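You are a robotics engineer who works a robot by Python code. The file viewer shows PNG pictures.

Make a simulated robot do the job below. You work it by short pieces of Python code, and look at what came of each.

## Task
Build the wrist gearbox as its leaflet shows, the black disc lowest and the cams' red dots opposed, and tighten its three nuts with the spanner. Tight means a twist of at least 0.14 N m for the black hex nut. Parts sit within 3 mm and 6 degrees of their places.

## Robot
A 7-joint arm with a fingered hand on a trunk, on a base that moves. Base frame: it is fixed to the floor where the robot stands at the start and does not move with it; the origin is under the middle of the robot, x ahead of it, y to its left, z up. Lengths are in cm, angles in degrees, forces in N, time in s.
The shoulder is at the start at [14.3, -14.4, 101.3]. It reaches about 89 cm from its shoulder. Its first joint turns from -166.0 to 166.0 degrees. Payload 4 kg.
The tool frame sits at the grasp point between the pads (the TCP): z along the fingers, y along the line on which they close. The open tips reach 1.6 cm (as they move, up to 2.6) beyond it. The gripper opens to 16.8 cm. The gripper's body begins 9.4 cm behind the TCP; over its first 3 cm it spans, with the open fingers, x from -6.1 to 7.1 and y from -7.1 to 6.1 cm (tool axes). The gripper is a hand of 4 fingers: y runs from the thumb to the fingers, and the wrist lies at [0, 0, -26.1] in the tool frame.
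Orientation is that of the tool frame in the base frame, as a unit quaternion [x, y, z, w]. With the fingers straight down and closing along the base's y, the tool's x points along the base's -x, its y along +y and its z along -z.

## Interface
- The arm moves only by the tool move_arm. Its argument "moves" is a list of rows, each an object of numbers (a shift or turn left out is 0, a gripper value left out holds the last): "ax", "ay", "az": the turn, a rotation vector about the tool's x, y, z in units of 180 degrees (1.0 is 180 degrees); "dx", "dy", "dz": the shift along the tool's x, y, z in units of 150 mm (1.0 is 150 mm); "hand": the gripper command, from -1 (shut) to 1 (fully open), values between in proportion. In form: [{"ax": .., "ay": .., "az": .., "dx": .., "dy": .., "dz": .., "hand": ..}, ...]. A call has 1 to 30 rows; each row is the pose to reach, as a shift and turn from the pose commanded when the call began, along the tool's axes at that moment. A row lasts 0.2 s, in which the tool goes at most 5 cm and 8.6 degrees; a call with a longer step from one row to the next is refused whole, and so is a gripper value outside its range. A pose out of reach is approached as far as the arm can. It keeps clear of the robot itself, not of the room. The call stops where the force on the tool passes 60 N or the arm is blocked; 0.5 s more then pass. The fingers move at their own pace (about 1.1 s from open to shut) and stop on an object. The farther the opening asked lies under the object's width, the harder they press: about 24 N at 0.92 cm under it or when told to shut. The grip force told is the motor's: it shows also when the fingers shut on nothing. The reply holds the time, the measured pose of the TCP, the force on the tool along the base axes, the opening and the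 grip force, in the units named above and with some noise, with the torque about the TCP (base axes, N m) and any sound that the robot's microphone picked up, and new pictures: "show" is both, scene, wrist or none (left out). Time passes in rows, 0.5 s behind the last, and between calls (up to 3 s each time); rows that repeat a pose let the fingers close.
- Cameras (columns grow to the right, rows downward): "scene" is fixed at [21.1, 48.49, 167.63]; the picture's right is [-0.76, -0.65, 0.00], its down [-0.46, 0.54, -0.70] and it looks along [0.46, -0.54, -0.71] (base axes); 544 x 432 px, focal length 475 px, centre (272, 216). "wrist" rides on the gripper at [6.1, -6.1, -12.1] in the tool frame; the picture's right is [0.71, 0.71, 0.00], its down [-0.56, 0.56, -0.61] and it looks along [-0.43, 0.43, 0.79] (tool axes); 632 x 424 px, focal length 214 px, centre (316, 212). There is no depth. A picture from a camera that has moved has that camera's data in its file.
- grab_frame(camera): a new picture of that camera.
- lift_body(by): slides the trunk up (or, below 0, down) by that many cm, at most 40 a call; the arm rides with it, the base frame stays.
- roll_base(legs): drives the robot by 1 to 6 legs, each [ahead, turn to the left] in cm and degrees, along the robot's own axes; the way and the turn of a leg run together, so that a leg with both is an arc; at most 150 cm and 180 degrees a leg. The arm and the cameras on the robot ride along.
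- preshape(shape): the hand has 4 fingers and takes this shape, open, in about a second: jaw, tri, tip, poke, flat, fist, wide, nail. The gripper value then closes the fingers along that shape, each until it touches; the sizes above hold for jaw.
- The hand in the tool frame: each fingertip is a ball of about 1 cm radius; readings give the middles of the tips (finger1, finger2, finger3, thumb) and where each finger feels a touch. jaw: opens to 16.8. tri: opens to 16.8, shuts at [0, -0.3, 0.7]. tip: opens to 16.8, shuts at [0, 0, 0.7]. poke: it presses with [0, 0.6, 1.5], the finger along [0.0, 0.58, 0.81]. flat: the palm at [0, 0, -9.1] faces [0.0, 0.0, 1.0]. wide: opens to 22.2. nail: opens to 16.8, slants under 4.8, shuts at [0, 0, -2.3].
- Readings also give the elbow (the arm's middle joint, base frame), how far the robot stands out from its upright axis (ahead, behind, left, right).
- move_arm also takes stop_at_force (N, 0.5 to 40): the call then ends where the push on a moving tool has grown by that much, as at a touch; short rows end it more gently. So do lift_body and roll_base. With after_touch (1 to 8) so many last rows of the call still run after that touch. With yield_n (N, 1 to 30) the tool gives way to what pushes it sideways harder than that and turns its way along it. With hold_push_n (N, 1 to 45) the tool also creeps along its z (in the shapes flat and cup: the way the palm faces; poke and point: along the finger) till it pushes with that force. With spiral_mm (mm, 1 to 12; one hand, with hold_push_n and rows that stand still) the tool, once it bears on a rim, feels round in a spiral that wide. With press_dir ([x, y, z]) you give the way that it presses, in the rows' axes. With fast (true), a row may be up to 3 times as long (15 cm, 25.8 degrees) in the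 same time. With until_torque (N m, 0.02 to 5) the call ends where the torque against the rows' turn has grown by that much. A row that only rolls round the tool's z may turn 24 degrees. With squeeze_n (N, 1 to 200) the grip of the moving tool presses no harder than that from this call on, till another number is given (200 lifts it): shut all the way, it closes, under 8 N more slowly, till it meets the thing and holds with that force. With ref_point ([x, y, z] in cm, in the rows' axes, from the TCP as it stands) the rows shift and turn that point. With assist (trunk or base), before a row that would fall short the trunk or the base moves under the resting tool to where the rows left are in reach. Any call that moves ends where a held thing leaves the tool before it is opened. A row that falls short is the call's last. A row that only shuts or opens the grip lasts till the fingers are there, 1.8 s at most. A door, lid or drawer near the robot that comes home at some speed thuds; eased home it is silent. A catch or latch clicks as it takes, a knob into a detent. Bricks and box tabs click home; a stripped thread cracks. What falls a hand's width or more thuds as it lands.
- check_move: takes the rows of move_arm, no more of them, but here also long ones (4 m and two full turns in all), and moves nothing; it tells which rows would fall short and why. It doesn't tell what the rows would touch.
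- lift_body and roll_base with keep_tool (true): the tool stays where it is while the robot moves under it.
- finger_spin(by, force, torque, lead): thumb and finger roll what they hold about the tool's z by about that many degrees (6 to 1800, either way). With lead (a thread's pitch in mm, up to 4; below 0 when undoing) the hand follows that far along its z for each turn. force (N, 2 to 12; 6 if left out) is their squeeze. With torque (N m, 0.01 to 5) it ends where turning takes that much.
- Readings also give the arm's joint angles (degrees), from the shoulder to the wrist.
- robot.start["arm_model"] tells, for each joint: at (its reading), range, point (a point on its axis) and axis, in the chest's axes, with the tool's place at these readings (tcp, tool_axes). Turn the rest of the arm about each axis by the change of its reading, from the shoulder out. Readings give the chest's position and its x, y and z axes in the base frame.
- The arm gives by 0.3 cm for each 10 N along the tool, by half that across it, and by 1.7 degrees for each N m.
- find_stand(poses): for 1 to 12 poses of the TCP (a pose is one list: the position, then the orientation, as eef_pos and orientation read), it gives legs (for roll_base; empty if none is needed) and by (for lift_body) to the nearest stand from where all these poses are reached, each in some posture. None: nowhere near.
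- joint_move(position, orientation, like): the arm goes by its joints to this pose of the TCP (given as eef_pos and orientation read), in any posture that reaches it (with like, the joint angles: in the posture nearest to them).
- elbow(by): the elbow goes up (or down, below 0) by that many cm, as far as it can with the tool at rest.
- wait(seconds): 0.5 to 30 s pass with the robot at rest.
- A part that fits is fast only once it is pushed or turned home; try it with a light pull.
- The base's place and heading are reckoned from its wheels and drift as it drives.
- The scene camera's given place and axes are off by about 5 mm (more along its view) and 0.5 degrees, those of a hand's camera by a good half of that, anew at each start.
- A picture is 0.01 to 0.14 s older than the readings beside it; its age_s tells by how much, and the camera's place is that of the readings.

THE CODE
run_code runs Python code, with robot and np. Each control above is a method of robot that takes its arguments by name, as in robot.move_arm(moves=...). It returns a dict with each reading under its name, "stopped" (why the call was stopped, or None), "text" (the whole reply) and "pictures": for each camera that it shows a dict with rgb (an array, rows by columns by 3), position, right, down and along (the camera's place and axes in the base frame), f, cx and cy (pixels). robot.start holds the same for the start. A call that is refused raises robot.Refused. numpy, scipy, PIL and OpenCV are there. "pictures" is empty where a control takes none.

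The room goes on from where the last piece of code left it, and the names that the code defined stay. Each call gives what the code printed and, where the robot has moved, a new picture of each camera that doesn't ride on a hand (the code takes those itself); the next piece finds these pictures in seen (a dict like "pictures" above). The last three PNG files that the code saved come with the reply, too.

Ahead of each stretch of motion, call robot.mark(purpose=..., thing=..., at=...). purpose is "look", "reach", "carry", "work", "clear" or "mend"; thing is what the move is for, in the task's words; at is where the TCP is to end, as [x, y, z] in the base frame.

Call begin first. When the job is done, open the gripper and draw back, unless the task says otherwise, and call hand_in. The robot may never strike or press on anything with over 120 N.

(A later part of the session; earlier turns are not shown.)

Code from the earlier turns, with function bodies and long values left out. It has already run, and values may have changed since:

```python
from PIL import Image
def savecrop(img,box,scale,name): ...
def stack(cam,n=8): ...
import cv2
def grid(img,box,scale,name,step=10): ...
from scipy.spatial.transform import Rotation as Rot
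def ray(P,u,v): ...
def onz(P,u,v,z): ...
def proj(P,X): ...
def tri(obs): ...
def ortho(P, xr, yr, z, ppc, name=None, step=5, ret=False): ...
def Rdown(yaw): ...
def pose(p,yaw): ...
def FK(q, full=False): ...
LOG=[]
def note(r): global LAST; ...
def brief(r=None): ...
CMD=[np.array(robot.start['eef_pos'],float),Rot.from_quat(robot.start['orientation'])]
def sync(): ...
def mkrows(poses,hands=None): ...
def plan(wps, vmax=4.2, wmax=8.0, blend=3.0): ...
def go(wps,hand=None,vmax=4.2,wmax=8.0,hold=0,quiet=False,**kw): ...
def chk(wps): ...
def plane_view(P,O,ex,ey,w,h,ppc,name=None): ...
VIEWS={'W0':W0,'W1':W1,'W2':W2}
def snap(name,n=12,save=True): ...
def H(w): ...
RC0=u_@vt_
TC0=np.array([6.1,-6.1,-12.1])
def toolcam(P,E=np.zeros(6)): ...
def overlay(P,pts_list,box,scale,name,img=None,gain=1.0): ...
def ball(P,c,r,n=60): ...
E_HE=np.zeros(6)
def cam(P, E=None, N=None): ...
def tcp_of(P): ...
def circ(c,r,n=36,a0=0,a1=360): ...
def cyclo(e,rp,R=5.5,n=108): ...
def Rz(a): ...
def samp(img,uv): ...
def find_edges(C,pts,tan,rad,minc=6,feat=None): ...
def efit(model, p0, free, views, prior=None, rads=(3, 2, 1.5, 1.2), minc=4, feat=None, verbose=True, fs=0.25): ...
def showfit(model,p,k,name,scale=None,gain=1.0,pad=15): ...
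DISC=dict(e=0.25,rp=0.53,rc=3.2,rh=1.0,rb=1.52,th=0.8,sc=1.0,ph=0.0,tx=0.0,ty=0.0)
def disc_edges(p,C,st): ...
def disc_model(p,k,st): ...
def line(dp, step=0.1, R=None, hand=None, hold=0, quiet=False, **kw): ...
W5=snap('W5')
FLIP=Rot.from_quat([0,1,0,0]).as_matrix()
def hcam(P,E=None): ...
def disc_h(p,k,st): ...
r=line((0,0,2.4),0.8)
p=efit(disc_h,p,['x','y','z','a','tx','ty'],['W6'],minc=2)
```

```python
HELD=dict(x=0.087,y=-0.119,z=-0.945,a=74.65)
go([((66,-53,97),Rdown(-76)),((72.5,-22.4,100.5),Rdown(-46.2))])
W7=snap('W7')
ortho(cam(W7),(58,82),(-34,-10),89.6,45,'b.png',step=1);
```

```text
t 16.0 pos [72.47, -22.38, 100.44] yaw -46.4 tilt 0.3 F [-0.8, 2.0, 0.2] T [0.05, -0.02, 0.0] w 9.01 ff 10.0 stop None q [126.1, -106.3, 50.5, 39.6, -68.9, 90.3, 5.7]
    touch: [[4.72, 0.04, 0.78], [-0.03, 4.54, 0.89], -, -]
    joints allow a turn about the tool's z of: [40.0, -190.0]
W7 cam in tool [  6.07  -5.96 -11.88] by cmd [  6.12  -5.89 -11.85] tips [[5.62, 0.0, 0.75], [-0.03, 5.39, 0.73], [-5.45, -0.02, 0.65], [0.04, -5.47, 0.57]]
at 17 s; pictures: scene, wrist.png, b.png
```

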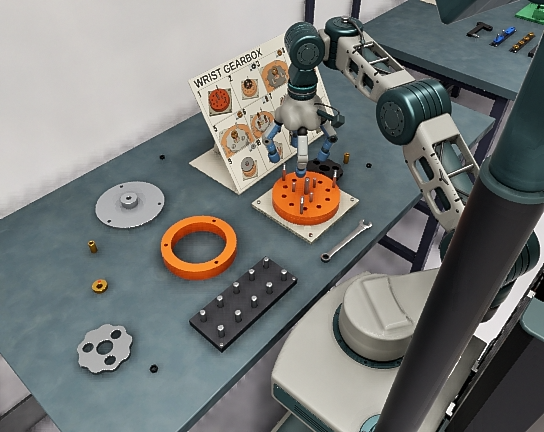

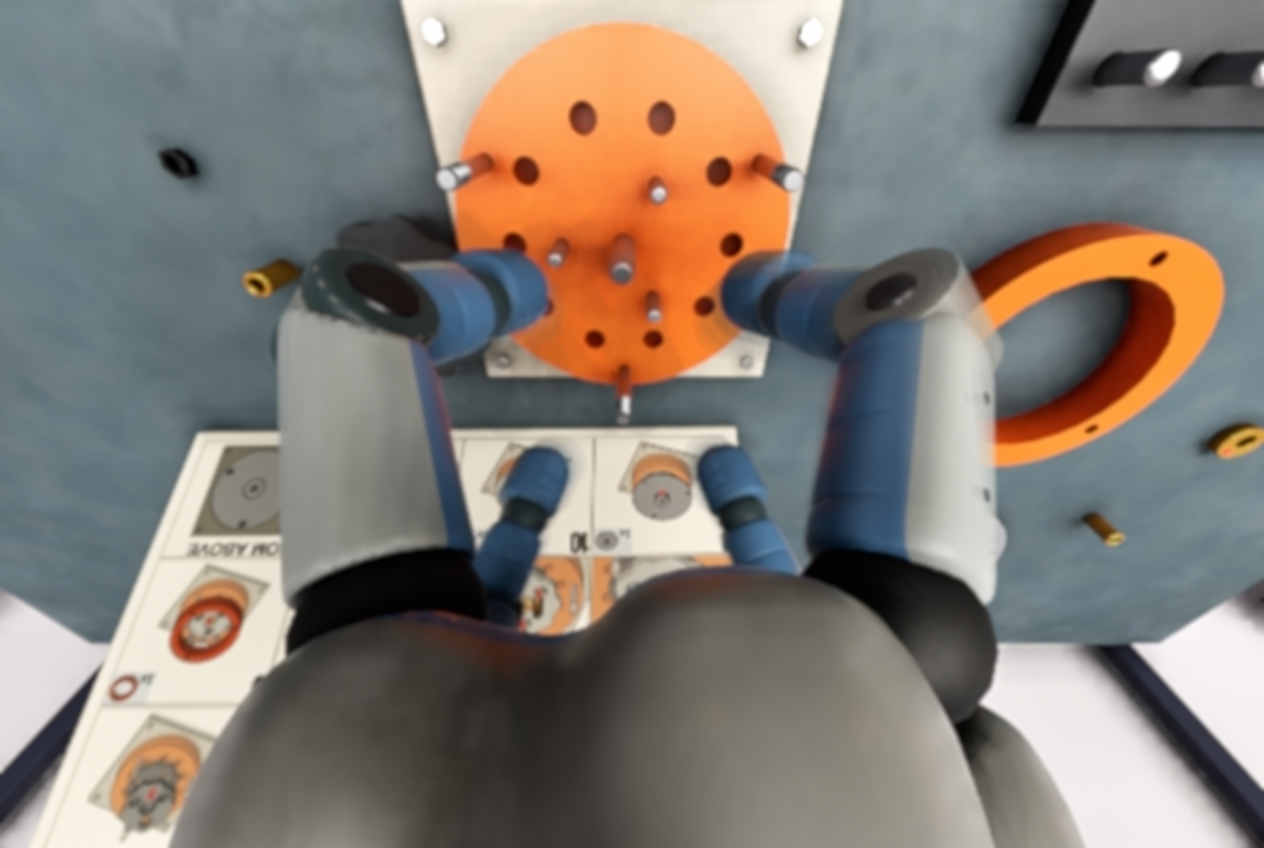

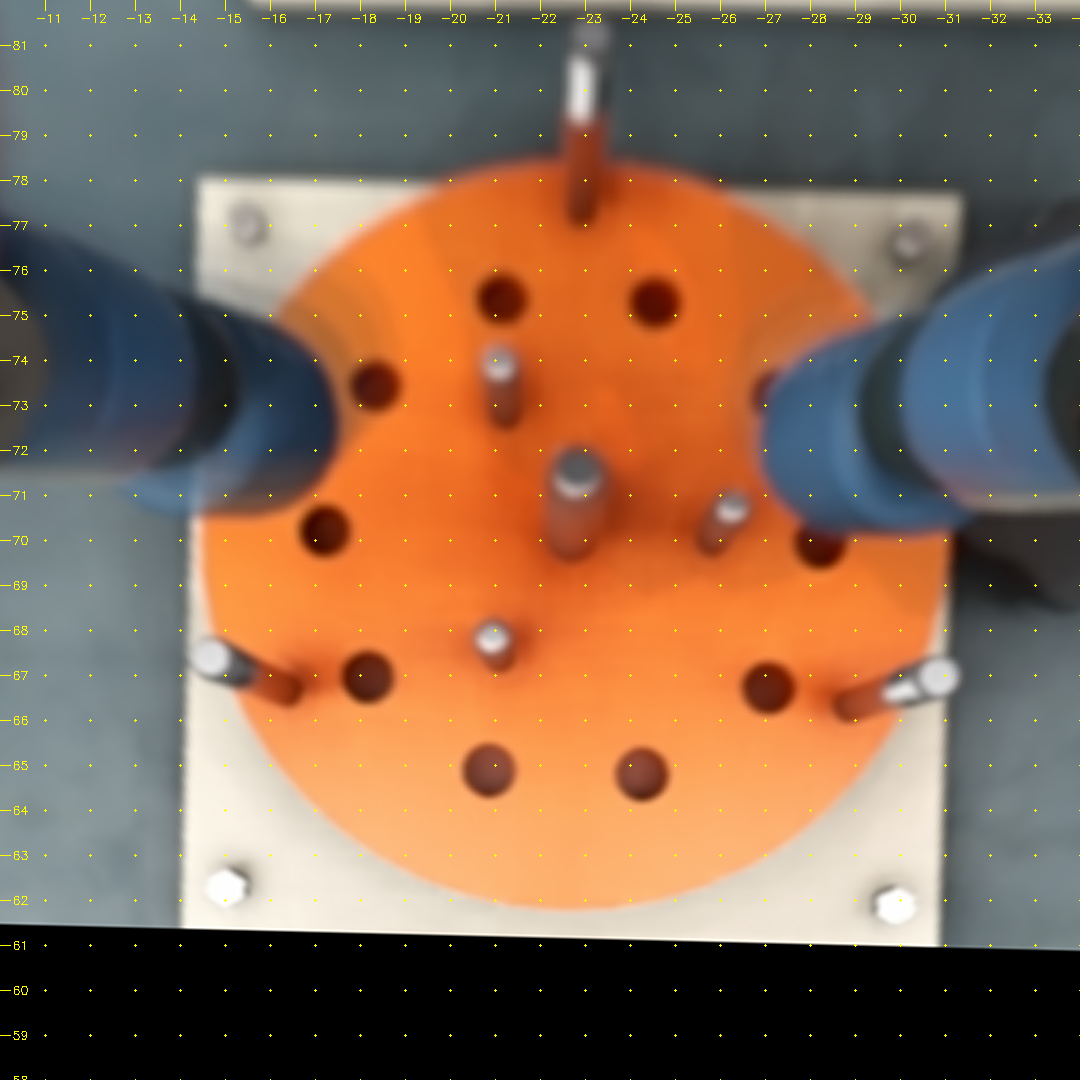

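```python
W8=snap('W8')
S1=stack('scene',16)
grid(S1['rgb'],(250,125,400,245),8,'a.png')
grid(W8['rgb'],(60,50,260,220),6,'b.png')
print(LOG[-1]['text'])
```

```text
W8 cam in tool [  6.05  -5.95 -11.83] by cmd [  6.1   -5.88 -11.8 ] tips [[5.62, 0.0, 0.75], [-0.03, 5.39, 0.73], [-5.45, -0.02, 0.65], [0.04, -5.47, 0.57]]
t: 16.0
eef_pos: [72.47, -22.38, 100.44]
orientation: [0.394, 0.919, -0.002, -0.001]
ft_force: [-0.8, 2.0, 0.2]
ft_torque: [0.05, -0.02, 0.0]
grip_width: 9.01
finger_force: 10.0
shape: jaw
fingertips: [[5.62, 0.0, 0.75], [-0.03, 5.39, 0.73], [-5.45, -0.02, 0.65], [0.04, -5.47, 0.57]]
touch: [[4.72, 0.04, 0.78], [-0.03, 4.54, 0.89], -, -]
joint angles: [126.1, -106.3, 50.5, 39.6, -68.9, 90.3, 5.7]
elbow: [48.08, -20.91, 123.05]
joints allow a turn about the tool's z of: [40.0, -190.0]
trunk travel left (down, up): [-57.4, 1.6]
robot x, y, heading: [30.35, 0.07, 0.2]
stands out: [49.5, 25.5, 26.7, 33.3]
chest position: [30.42, -0.07, 109.11]
chest axes: [[1.0, 0.0028, -0.0002], [-0.0028, 1.0, 0.0001], [0.0002, -0.0001, 1.0]]
at 17 s; pictures: wrist.png, a.png, b.png
```

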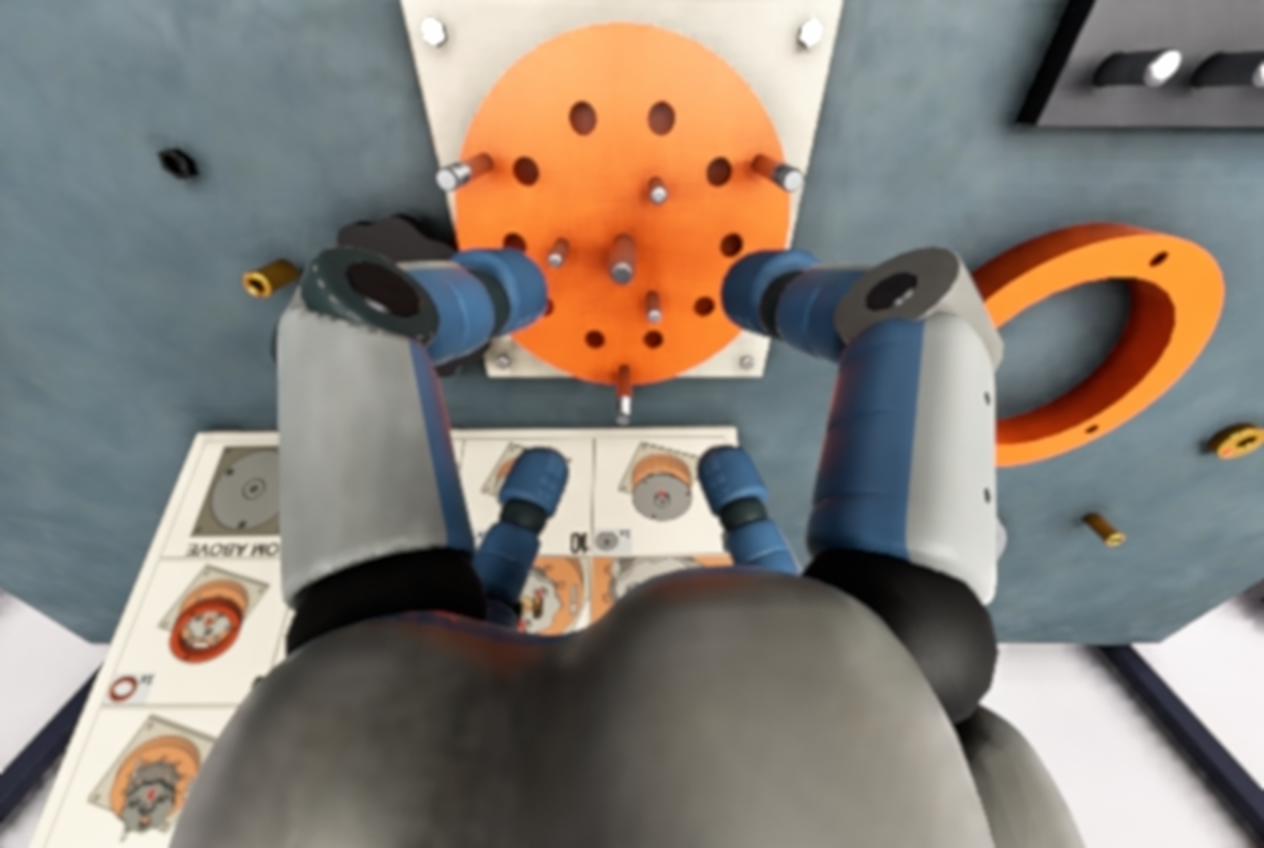

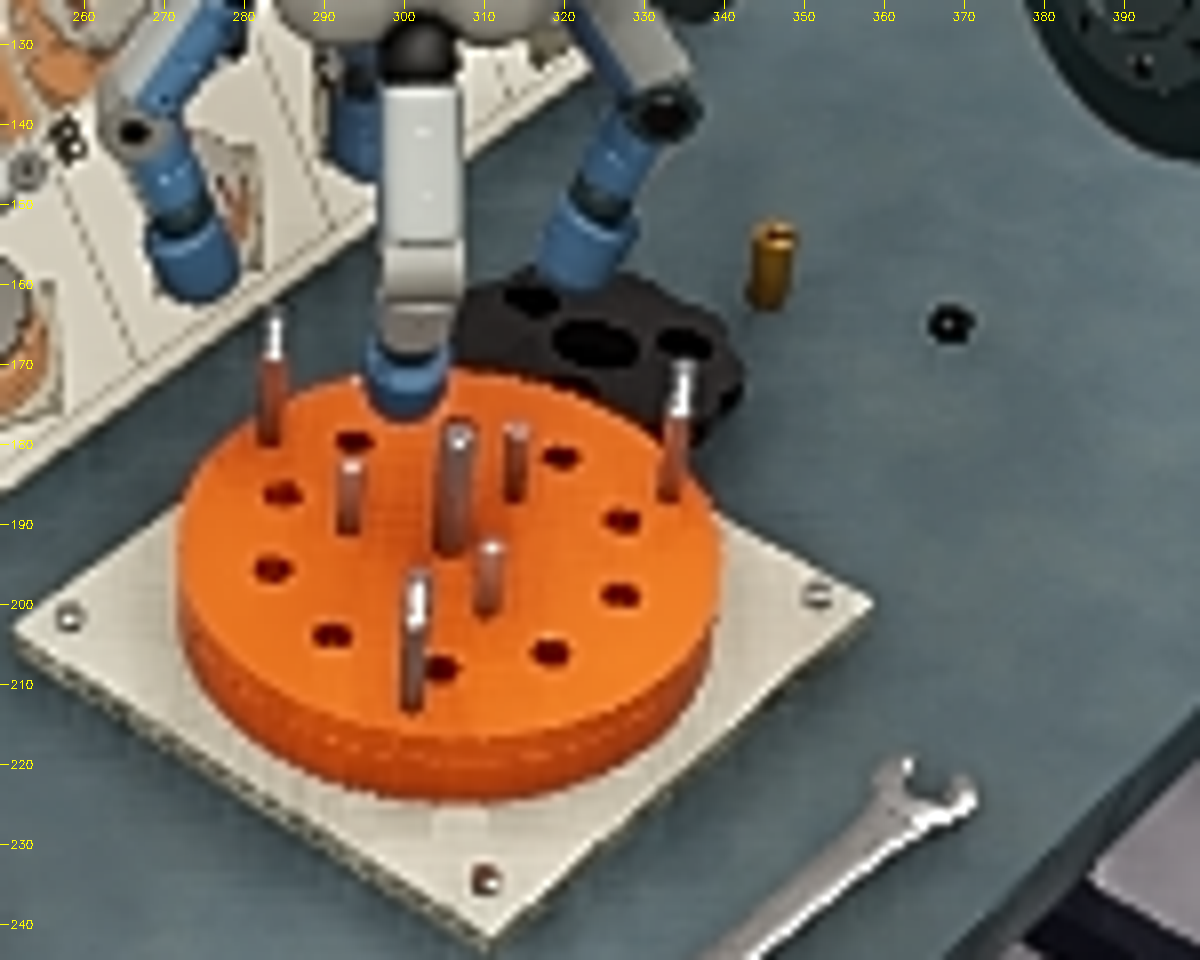

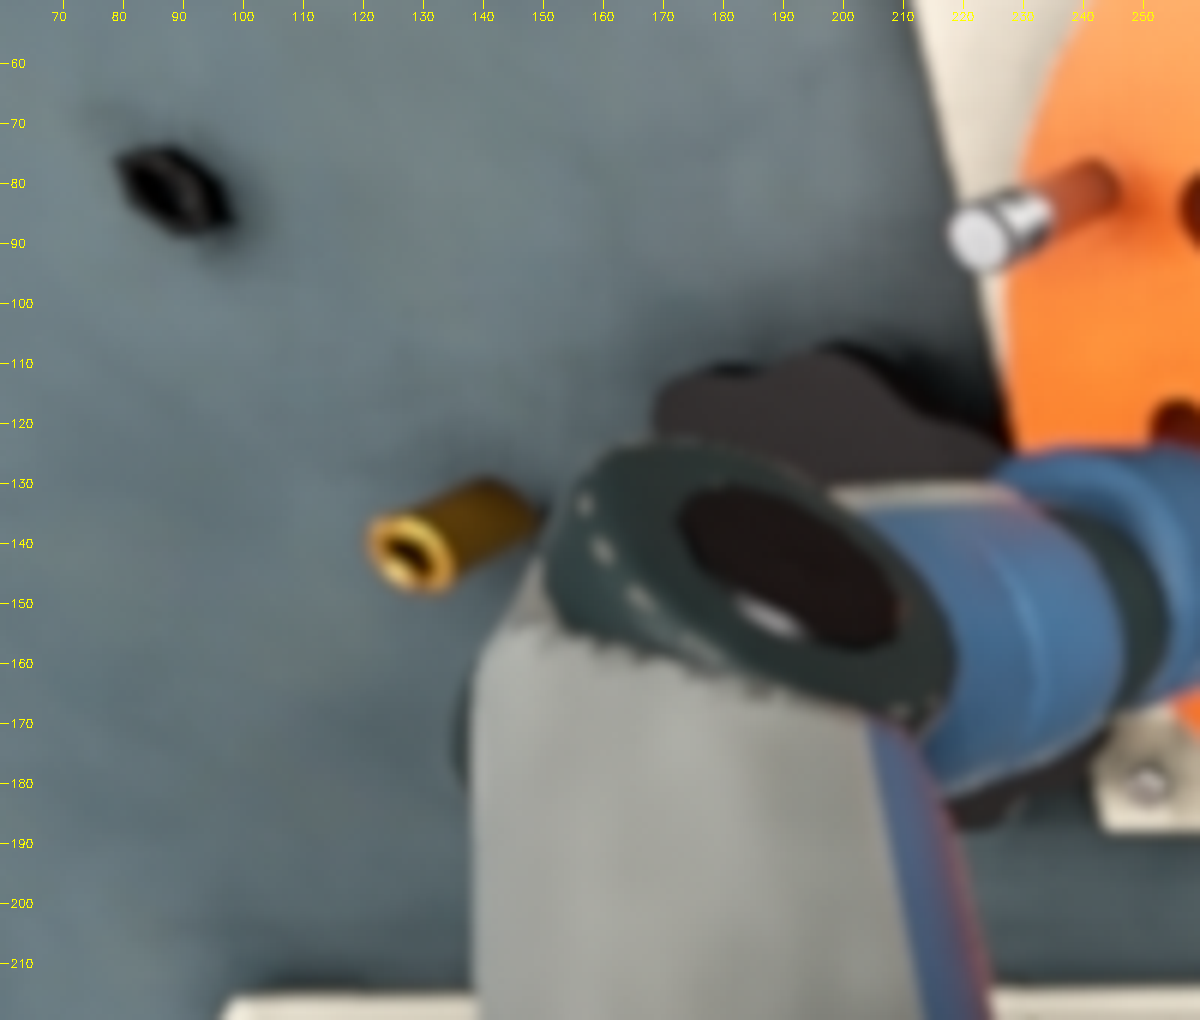

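```python
d=cv2.GaussianBlur((W7['rgb']*12-W8['rgb']*11).astype(np.float32),(0,0),1.5)
savecrop(np.clip(d,0,255),(100,0,532,330),2.5,'a.png')
BASE=dict(R=5.5,rh=0.56,Ro=8.3,sc=1.0,tx=0.0,ty=0.0)
def handmask(P):
    # pixels that belong to the hand: blue parts, plus the fixed palm and near fingers
    im=cv2.GaussianBlur(np.asarray(P['rgb']).astype(np.float32),(0,0),1.0)
    r,g,b=im[...,0],im[...,1],im[...,2]
    blue=(b>1.55*r+3)&(b>1.17*g)
    return cv2.dilate(blue.astype(np.uint8),np.ones((7,7),np.uint8))>0
def orange(P):
    if '_or' not in P:
        im=np.asarray(P['rgb']); P['_or']=(im[...,0]>1.35*im[...,2]+15)&(im[...,0]>1.25*im[...,1])&(im[...,0]>120)
    return P['_or']
def inmask(M,uv):
    u=np.clip(np.nan_to_num(uv[:,0]).round().astype(int),0,M.shape[1]-1); v=np.clip(np.nan_to_num(uv[:,1]).round().astype(int),0,M.shape[0]-1); return M[v,u]
def base_edges(p,C,P,st,holes=range(10)):
    parts=[circ((0,0,0),p['Ro'],120)]+[circ(Rz(36*i)@np.array([p['R'],0,0]),p['rh'],16) for i in holes]
    pts=np.vstack([a[0] for a in parts])*p['sc']; tan=np.vstack([a[1] for a in parts]); nn=np.vstack([a[2] for a in parts])
    M=Rot.from_rotvec(np.radians([p['tx'],p['ty'],0])).as_matrix()@Rz(p['a']); c=np.array([p['x'],p['y'],p['z']])
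    pts=pts@M.T+c; tan=tan@M.T; nn=nn@M.T
    if st is None:
        sg=np.where(np.arange(len(pts))<120,-1,1)[:,None]
        if '_hm' not in P: P['_hm']=handmask(P)
        st=inmask(orange(P),proj(C,pts+sg*0.35*nn))&~inmask(P['_hm'],proj(C,pts))
        # the outer edge counts only where it is a silhouette, or clearly borders the side wall
        v=C['position']-pts; v/=np.linalg.norm(v,axis=1)[:,None]; f=(nn*v).sum(1)
        st&=~((np.arange(len(pts))<120)&(f>-0.01)&(f<0.15))
        st&=~((np.arange(len(pts))<120)&(f<=-0.01)&inmask(orange(P),proj(C,pts+0.4*nn)))
    return pts,tan,st,st
def base_model(p,k,st):
    C=cam(VIEWS[k]); return (C,)+base_edges(p,C,VIEWS[k],st)
pb=efit(base_model,dict(BASE,x=70.1,y=-22.7,z=89.6,a=-91.4),['x','y','z','a','rh','Ro'],['W8'])
pb=efit(base_model,pb,['x','y','z','a','rh','Ro','tx','ty'],['W8'])
showfit(base_model,pb,'W8','b.png')
p2=efit(base_model,dict(BASE,x=70.3,y=-22.3,z=89.6,a=-91.4),['x','y','z','a'],['W2'],rads=(5,3,2,1.5,1.2))
showfit(base_model,p2,'W2','c.png')
```

```text
x=70.087(0.005) y=-22.719(0.003) z=89.589(0.017) a=-91.553(0.043) rh=0.565(0.003) Ro=8.262(0.007) | n [230] rms 0.22
x=70.090(0.005) y=-22.707(0.004) z=89.596(0.018) a=-91.619(0.044) rh=0.567(0.003) Ro=8.260(0.007) tx=-0.669(0.157) ty=0.216(0.142) | n [231] rms 0.21
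x=70.101(0.015) y=-22.934(0.043) z=89.822(0.036) a=-91.481(0.117) | n [140] rms 0.30
at 17 s; pictures: a.png, b.png, c.png
```

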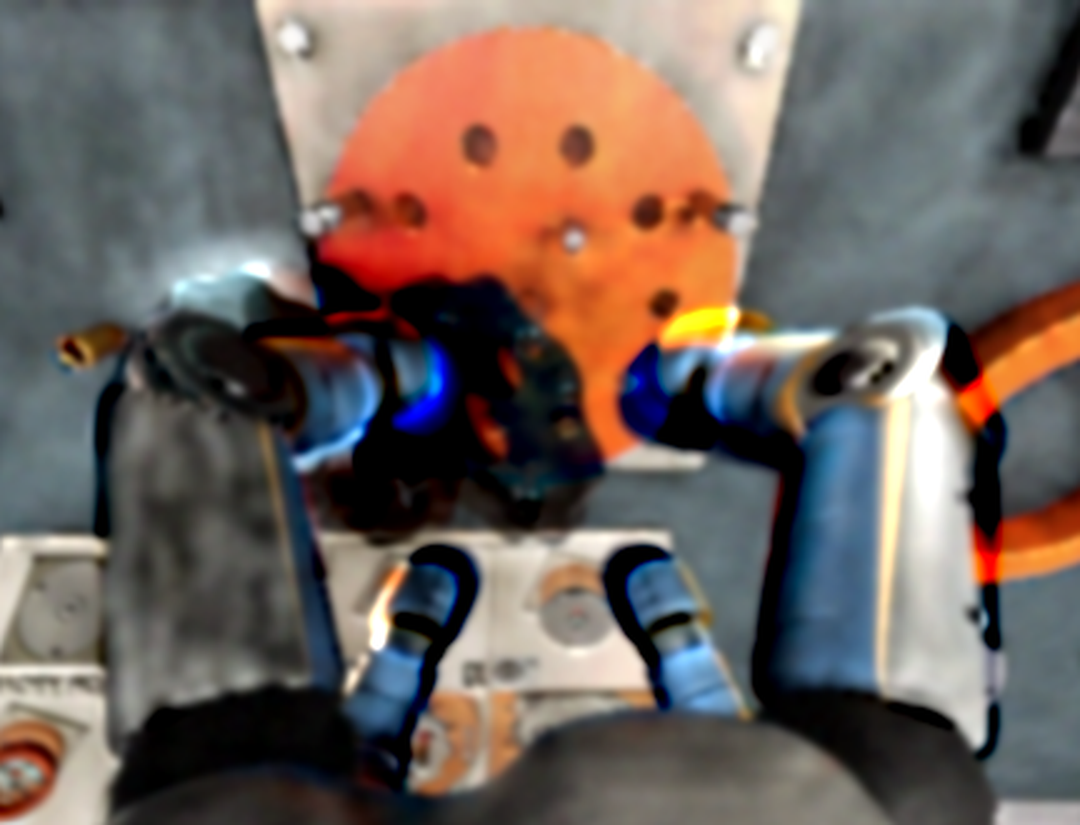

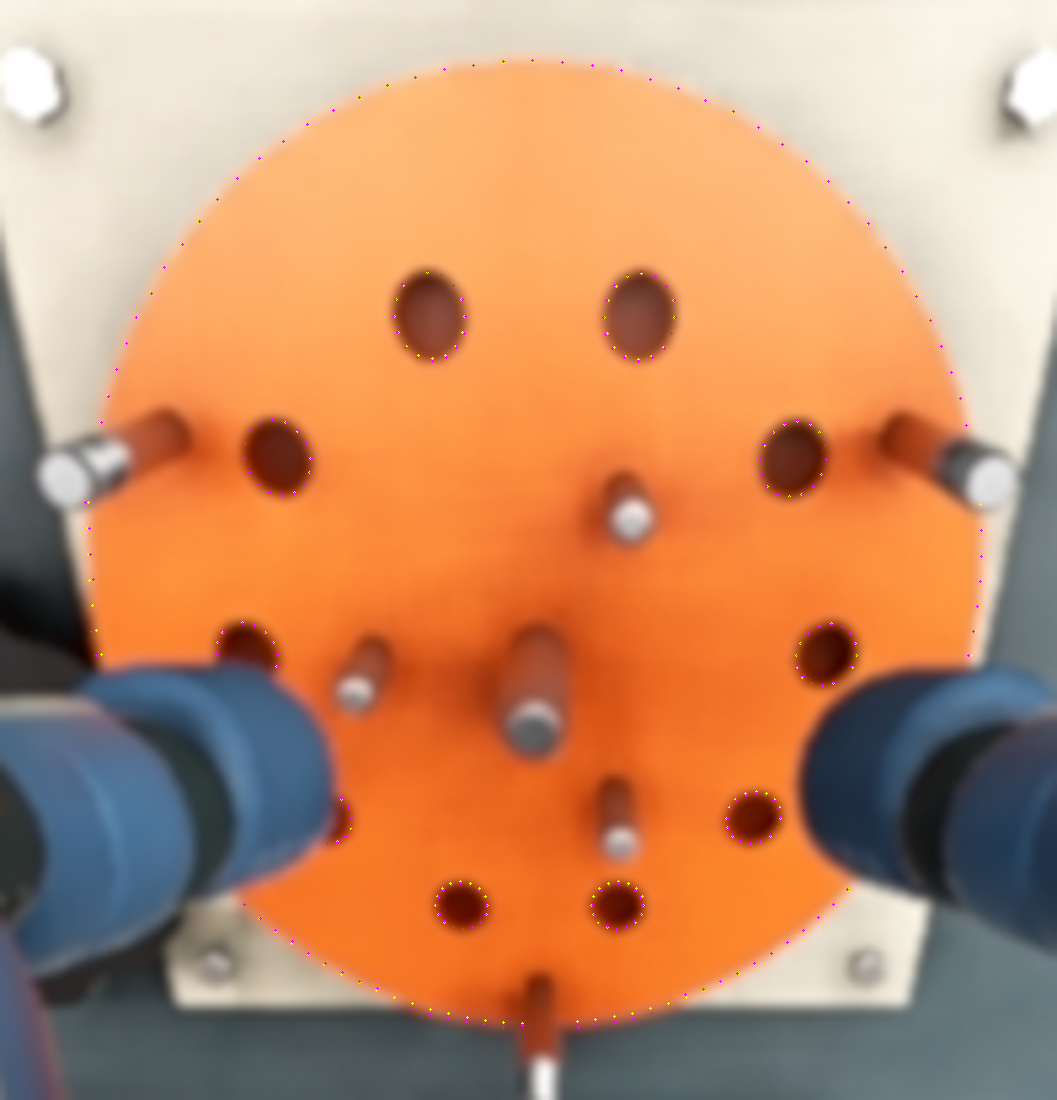

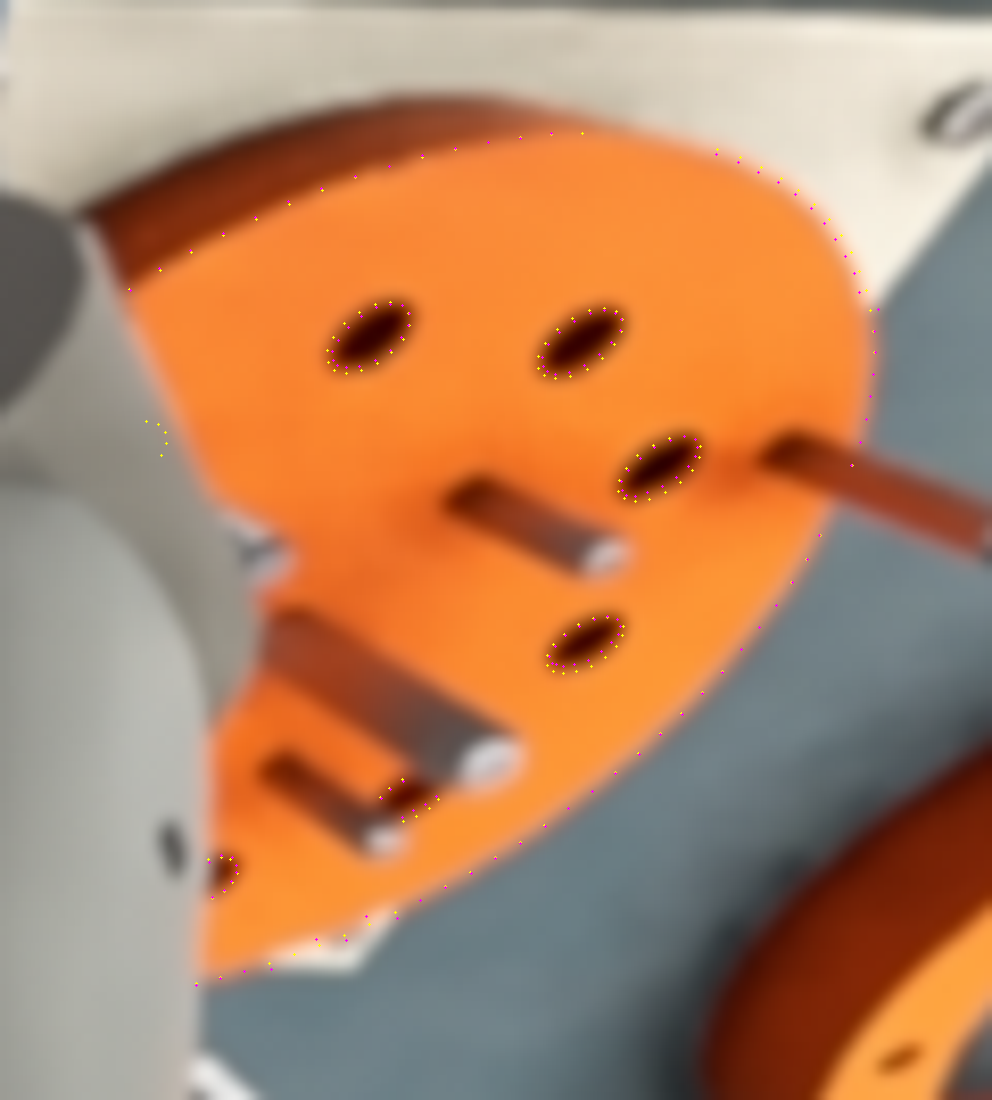

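```python
print(onz(S1,324,167.3,86.55), onz(S1,345.5,161.5,85.3), onz(S1,306,193,89.05))
robot.mark(purpose='mend',thing='black disc',at=[73.8,-36,88])
go([((73.5,-36.2,97.5),Rdown(-28))],hand=H(11.8))
W9=snap('W9')
ortho(cam(W9),(62,86),(-48,-24),87.0,45,'b.png',step=1);
```

```text
[ 74.48 -35.8   86.55] [ 72.27 -42.99  85.3 ] [ 70.37 -22.33  89.05]
t 18.3 pos [73.5, -36.11, 97.54] yaw -28.0 tilt 0.2 F [-0.7, -0.5, 0.5] T [-0.04, -0.02, 0.03] w 11.85 ff 0.0 stop None q [112.2, -78.0, 58.2, 31.8, -71.5, 90.2, -24.6]
    joints allow a turn about the tool's z of: [330.0, -150.0]
W9 cam in tool [  5.97  -6.12 -11.95] by cmd [  6.    -6.01 -12.01] tips [[6.86, 0.04, 0.69], [-0.03, 6.75, 0.73], [-6.85, 0.02, 0.59], [0.0, -6.82, 0.69]]
at 18 s; pictures: scene, wrist.png, b.png
```

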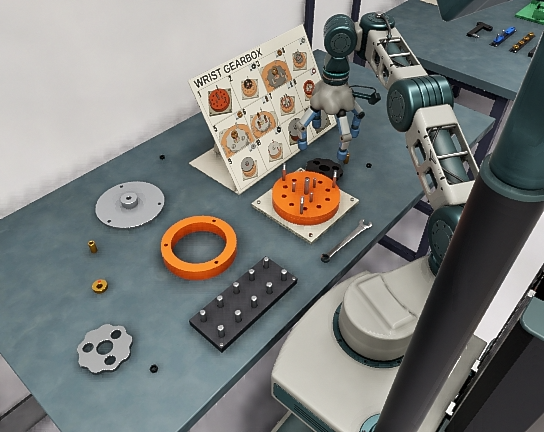

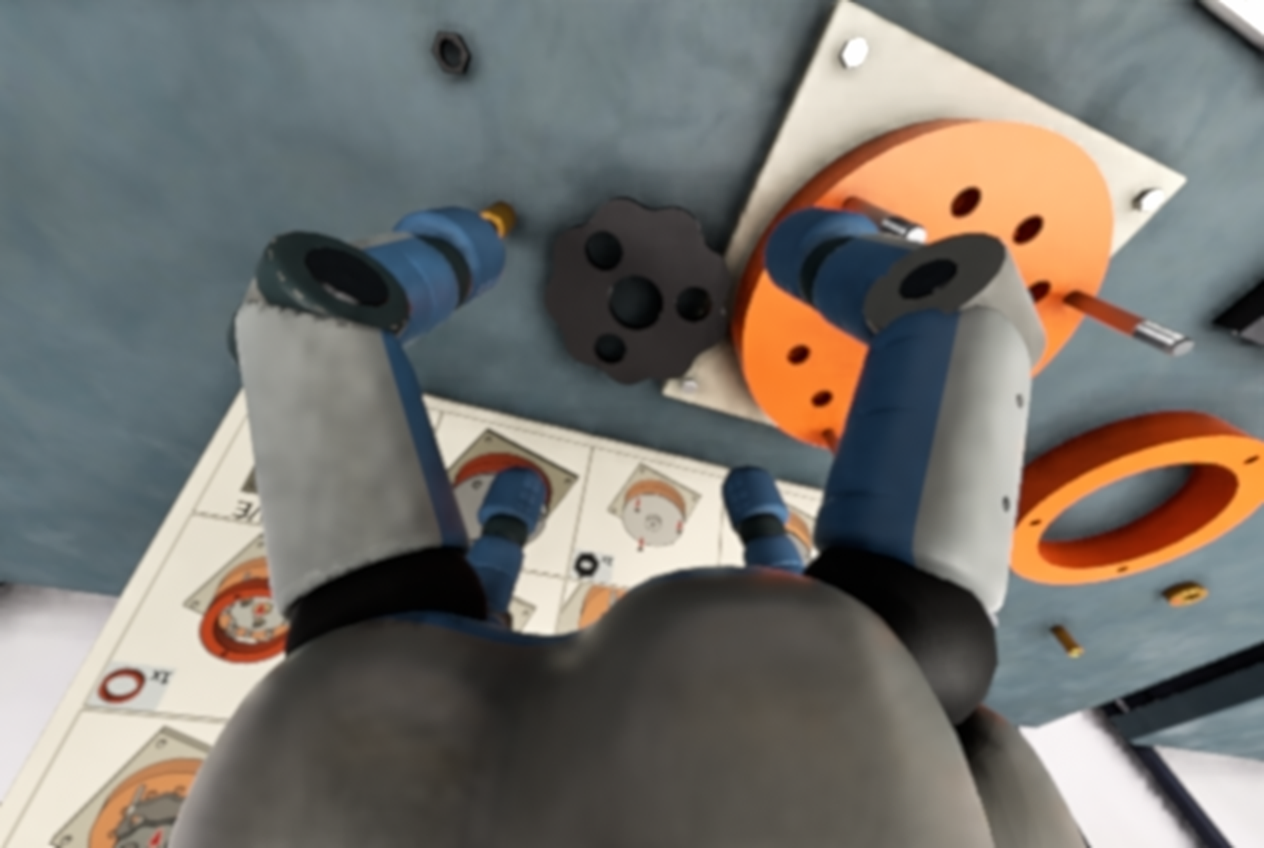

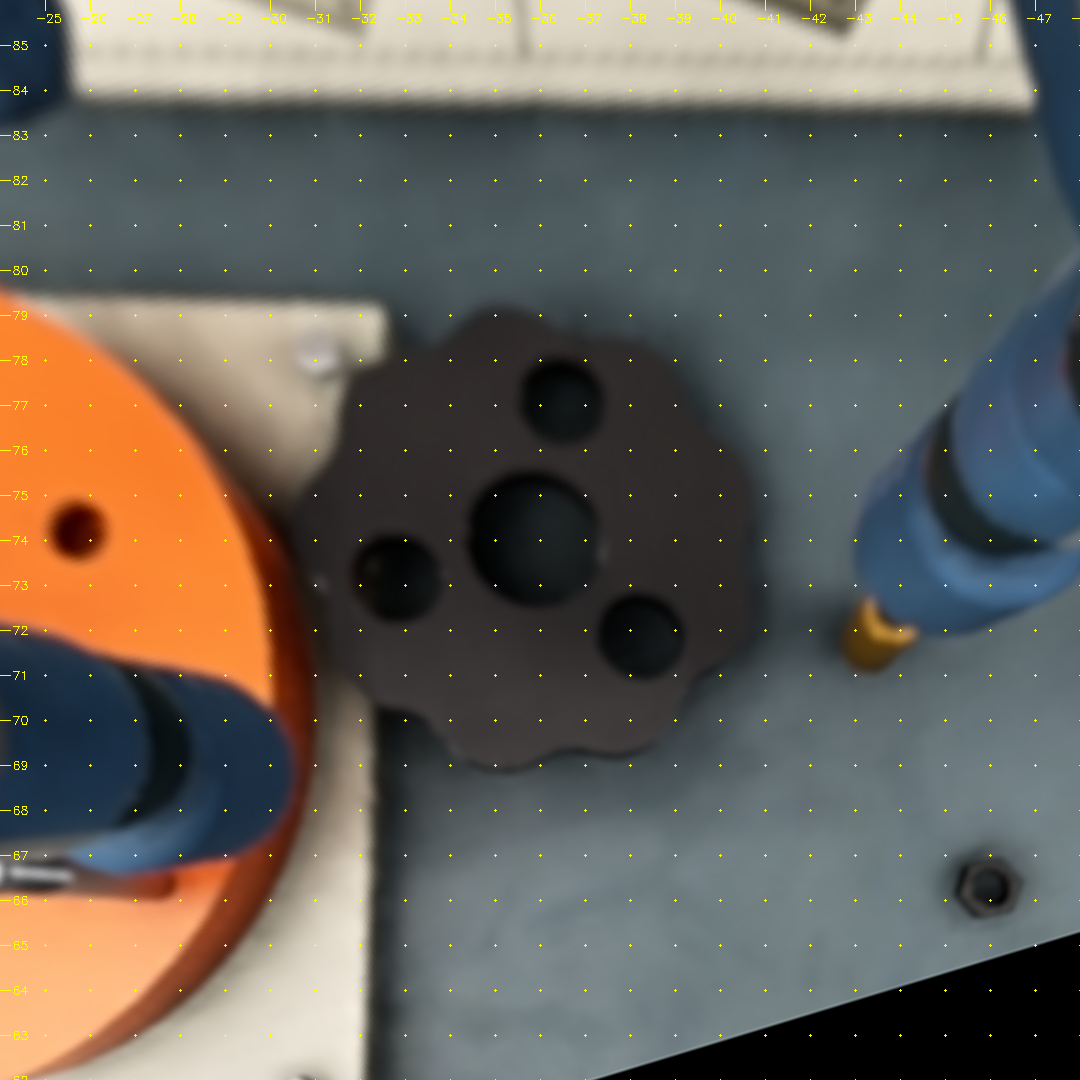

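```python
DISC['sc']=0.962
p=efit(disc_model,dict(DISC,x=74.05,y=-35.85,z=87.1,a=-12,tx=4,ty=0),['x','y','z','a','tx','ty'],['W9'],minc=2)
pd=p
pb9=efit(base_model,dict(pb,tx=0,ty=0),['x','y','z','a'],['W9'],rads=(5,3,2,1.5,1.2))
def prof(P,az,name=None,gain=1.6):
    C=hcam(P); d=np.array([np.cos(np.radians(az)),np.sin(np.radians(az)),0])
    a=plane_view(C,d*-1+np.array([0,0,7]),d,np.array([0,0,-1.]),12,10,45).astype(float)*gain
    a=np.clip(a,0,255).astype(np.uint8).copy()
    for r in range(0,11):
        for z in range(-2,7): cv2.circle(a,(int((r+1)*45),int((7-z)*45)),2 if (r%5==0 or z==0) else 1,(255,255,0),-1)
    return a
Image.fromarray(np.vstack([np.hstack([prof(VIEWS[k],az) for k in('W2','W3','W8')]) for az in (90,0)])).save('a.png')
showfit(disc_model,pd,'W9','b.png',gain=2)
```

```text
x=73.793(0.008) y=-35.952(0.006) z=87.606(0.024) a=-11.311(0.119) tx=7.227(0.300) ty=0.473(0.250) | n [201] rms 0.24
x=70.053(0.003) y=-22.823(0.009) z=89.749(0.011) a=-91.701(0.072) | n [146] rms 0.25
at 18 s; pictures: a.png, b.png
```

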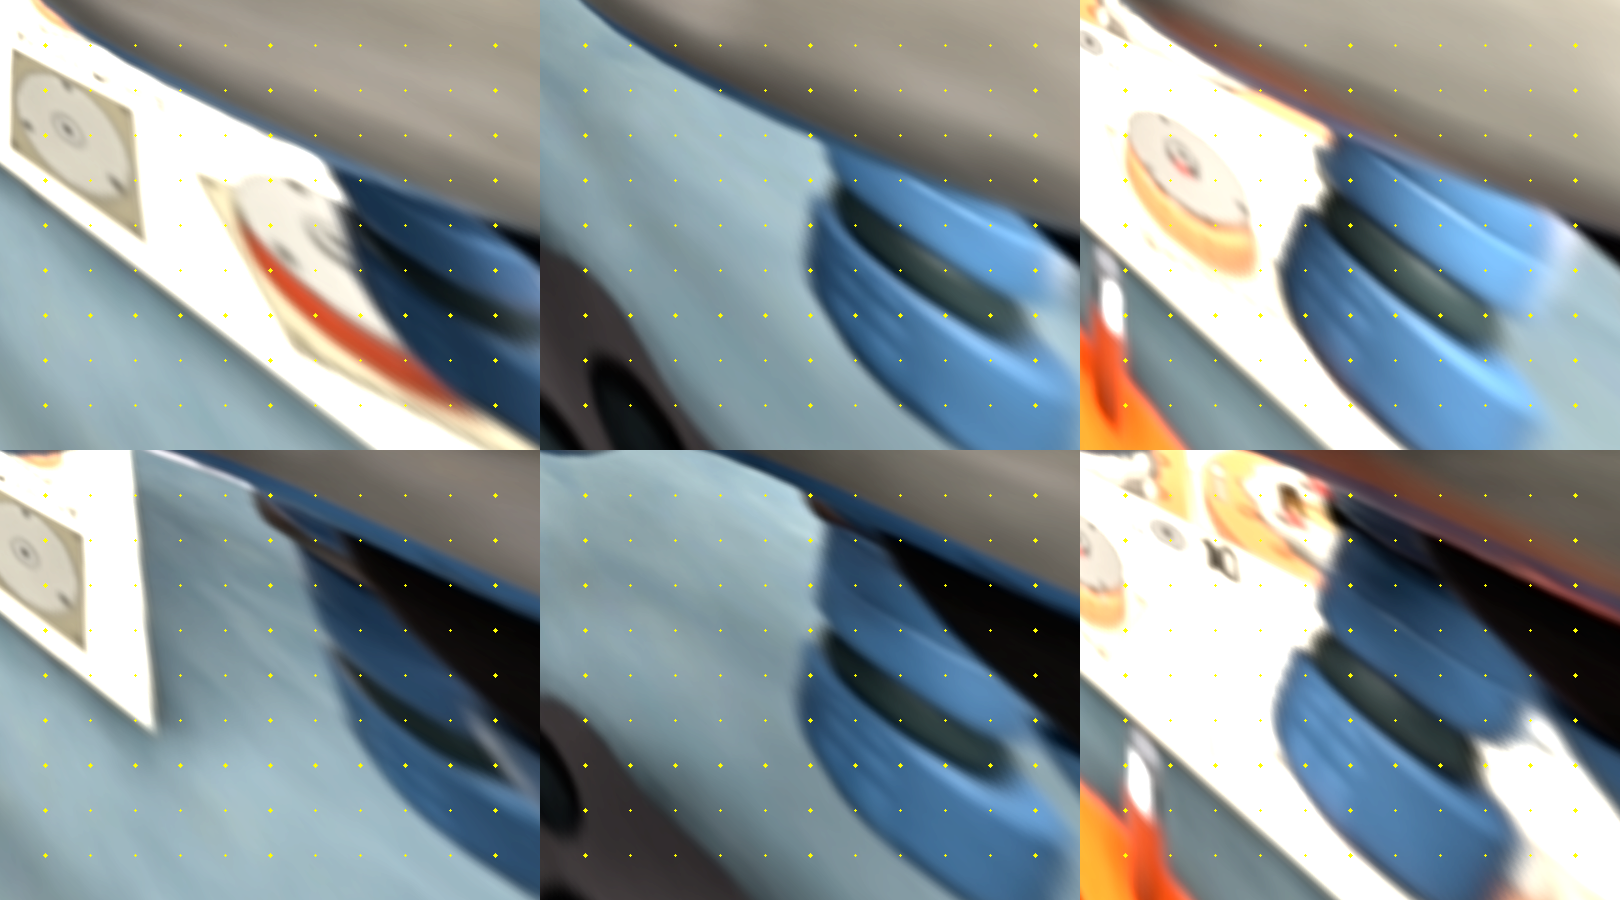

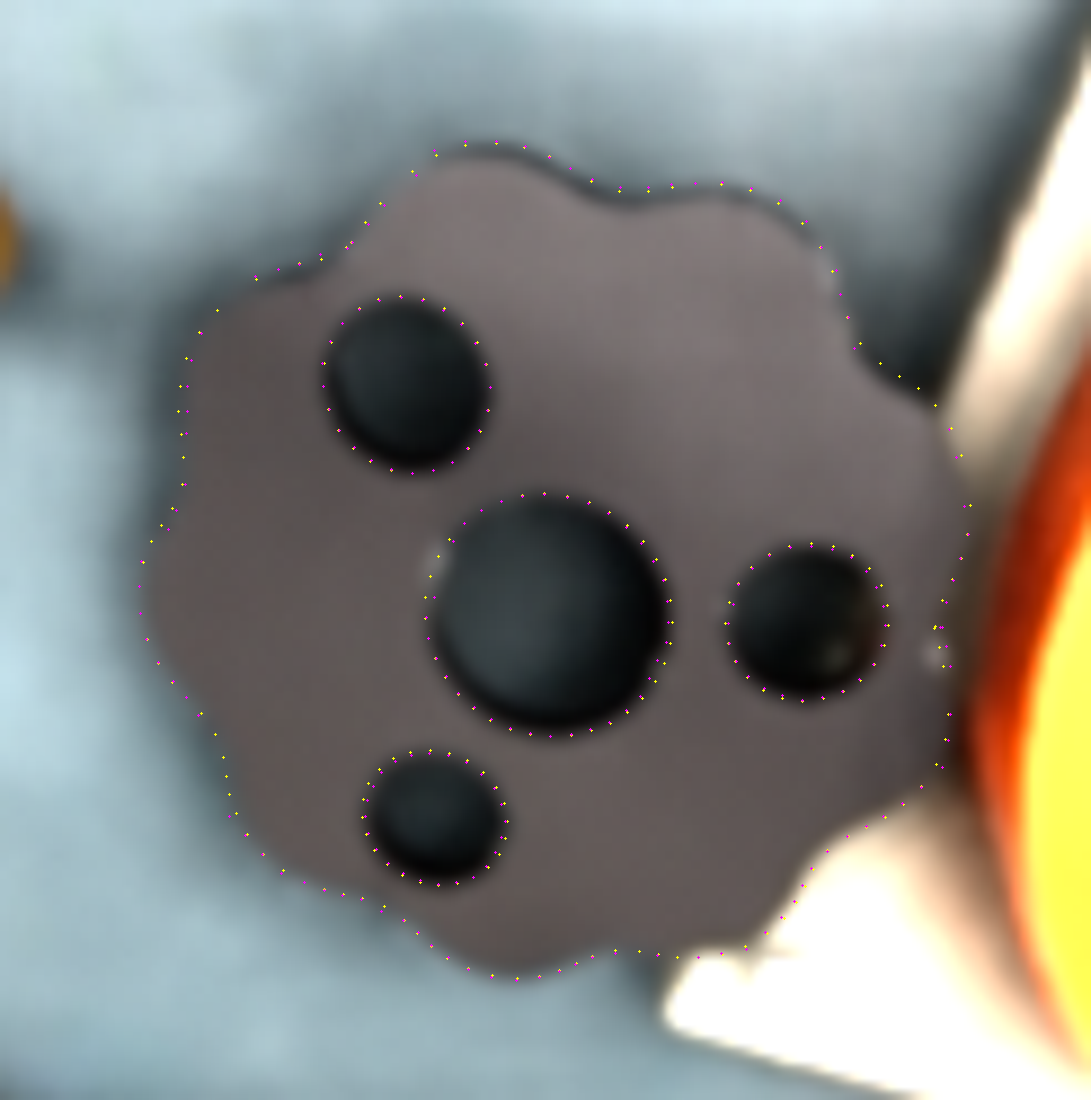

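```python
r=note(robot.preshape(shape='poke')); brief(); print(r['fingertips'])
W10=snap('W10')
S2=stack('scene',12); grid(S2['rgb'],(280,60,400,200),7,'a.png')
```

```text
t 19.9 pos [73.52, -36.08, 97.56] yaw -28.0 tilt 0.3 F [-0.1, 0.4, 0.0] T [0.02, 0.0, -0.02] w 0.01 ff 0.0 stop None q [112.4, -78.3, 58.3, 31.5, -71.6, 90.3, -24.3]
[[1.93, -0.01, -2.41], [0.07, 1.97, -2.27], [-2.03, 0.03, -2.44], [-0.02, 0.5, 0.54]]
W10 cam in tool [  6.03  -6.11 -11.98] by cmd [  6.08  -5.92 -12.07] tips [[1.93, -0.01, -2.41], [0.07, 1.97, -2.27], [-2.03, 0.03, -2.44], [-0.02, 0.5, 0.54]]
at 20 s; pictures: scene, wrist.png, a.png
```

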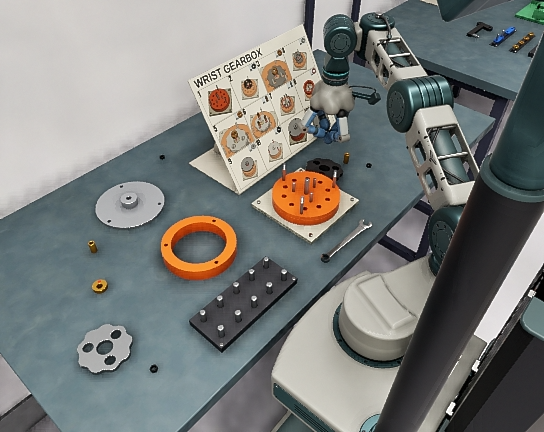

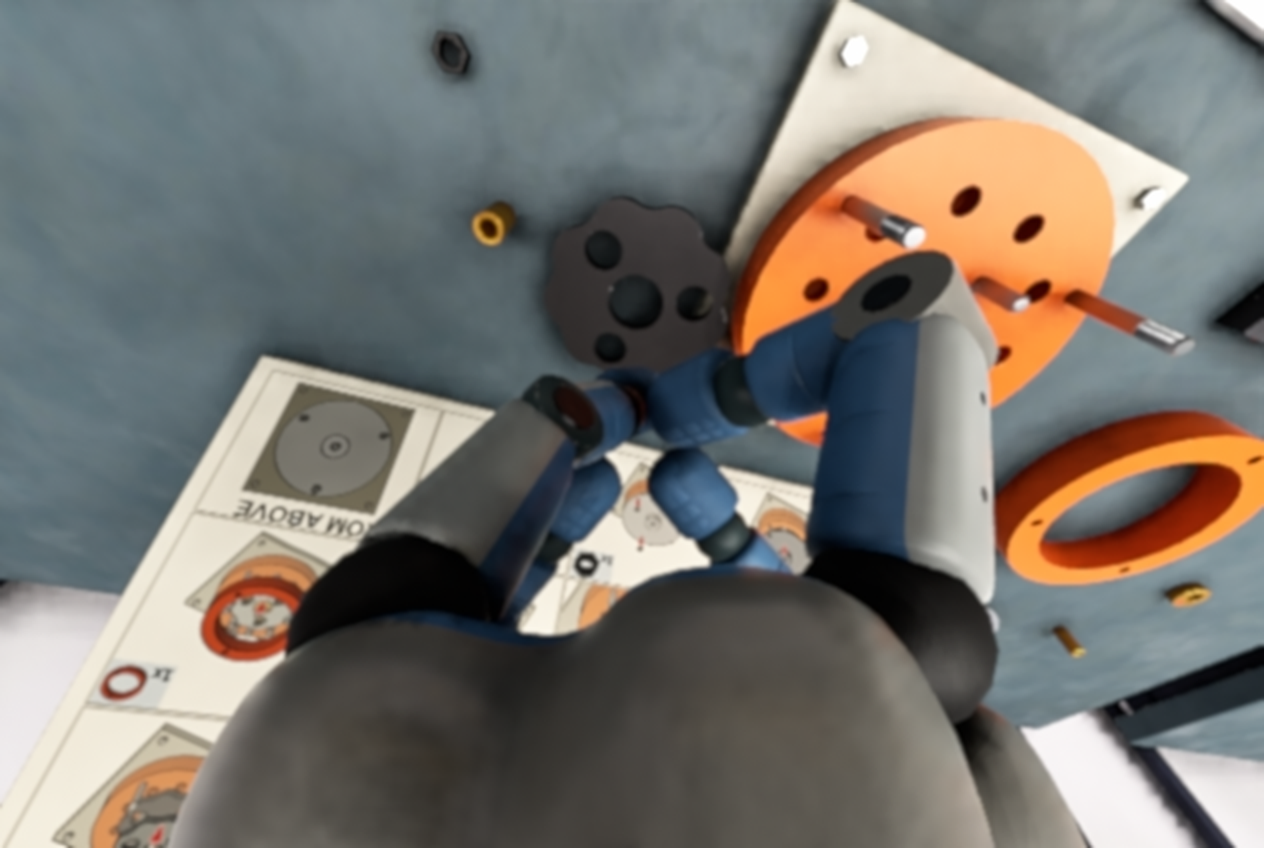

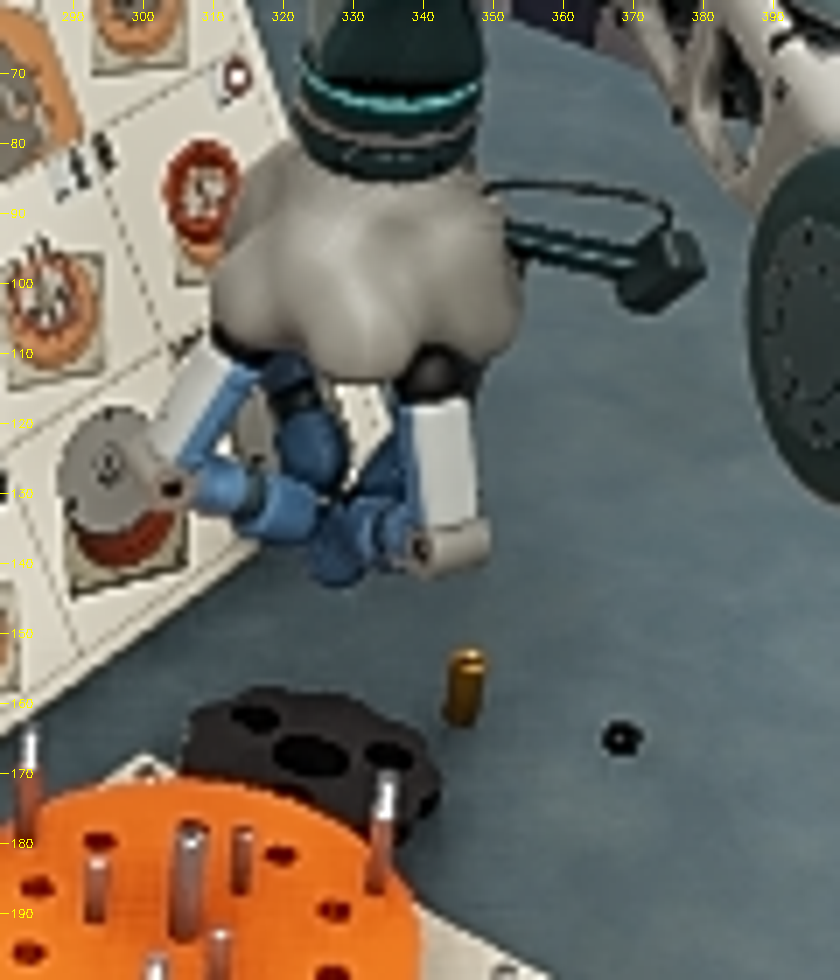

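```python
robot.mark(purpose='mend',thing='black disc',at=[60.5,-39.2,87.7])
go([((73.8,-36.0,89.6),Rdown(-28))],quiet=True)
r=line((0,0,-1.9),0.4,stop_at_force=4)
if not r['stopped']:
    r=go([((71,-36.95,87.7),Rdown(-28)),((65.5,-37.9,87.7),Rdown(-28)),((63,-39.0,87.7),Rdown(-28)),((60.5,-39.2,87.7),Rdown(-28))],vmax=0.9,stop_at_force=10)
W11=snap('W11')
```

```text
t 22.3 pos [73.89, -36.0, 87.74] yaw -28.0 tilt 0.4 F [0.1, -0.4, 3.0] T [0.03, -0.03, -0.01] w 0.01 ff 0.1 stop None q [119.8, -86.2, 79.9, 9.8, -71.4, 90.3, -23.9]
    touch: [-, -, -, [0.1, -0.03, 1.78]]
    joints allow a turn about the tool's z of: [80.0, -160.0]
t 25.6 pos [67.61, -37.66, 87.87] yaw -28.1 tilt 0.1 F [1.7, 0.9, 3.5] T [0.0, -0.03, 0.02] w 0.01 ff 0.1 stop None q [131.4, -91.6, 79.5, 10.6, -82.6, 90.0, -18.9]
    touch: [-, -, -, [0.25, -0.29, 1.4]]
    out of reach, approached as far as the arm can: row 9 (row 9: the arm would meet the robot's body; short by 0.7 cm and 0.0 degrees)
    joints allow a turn about the tool's z of: [0.0, -150.0]
W11 cam in tool [  6.25  -6.11 -11.87] by cmd [  0.69  -1.4  -12.06] tips [[2.08, 0.0, -2.57], [0.04, 1.95, -2.55], [-1.97, -0.04, -2.62], [-0.01, 0.06, 0.69]]
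at 26 s; pictures: scene, wrist.png
```

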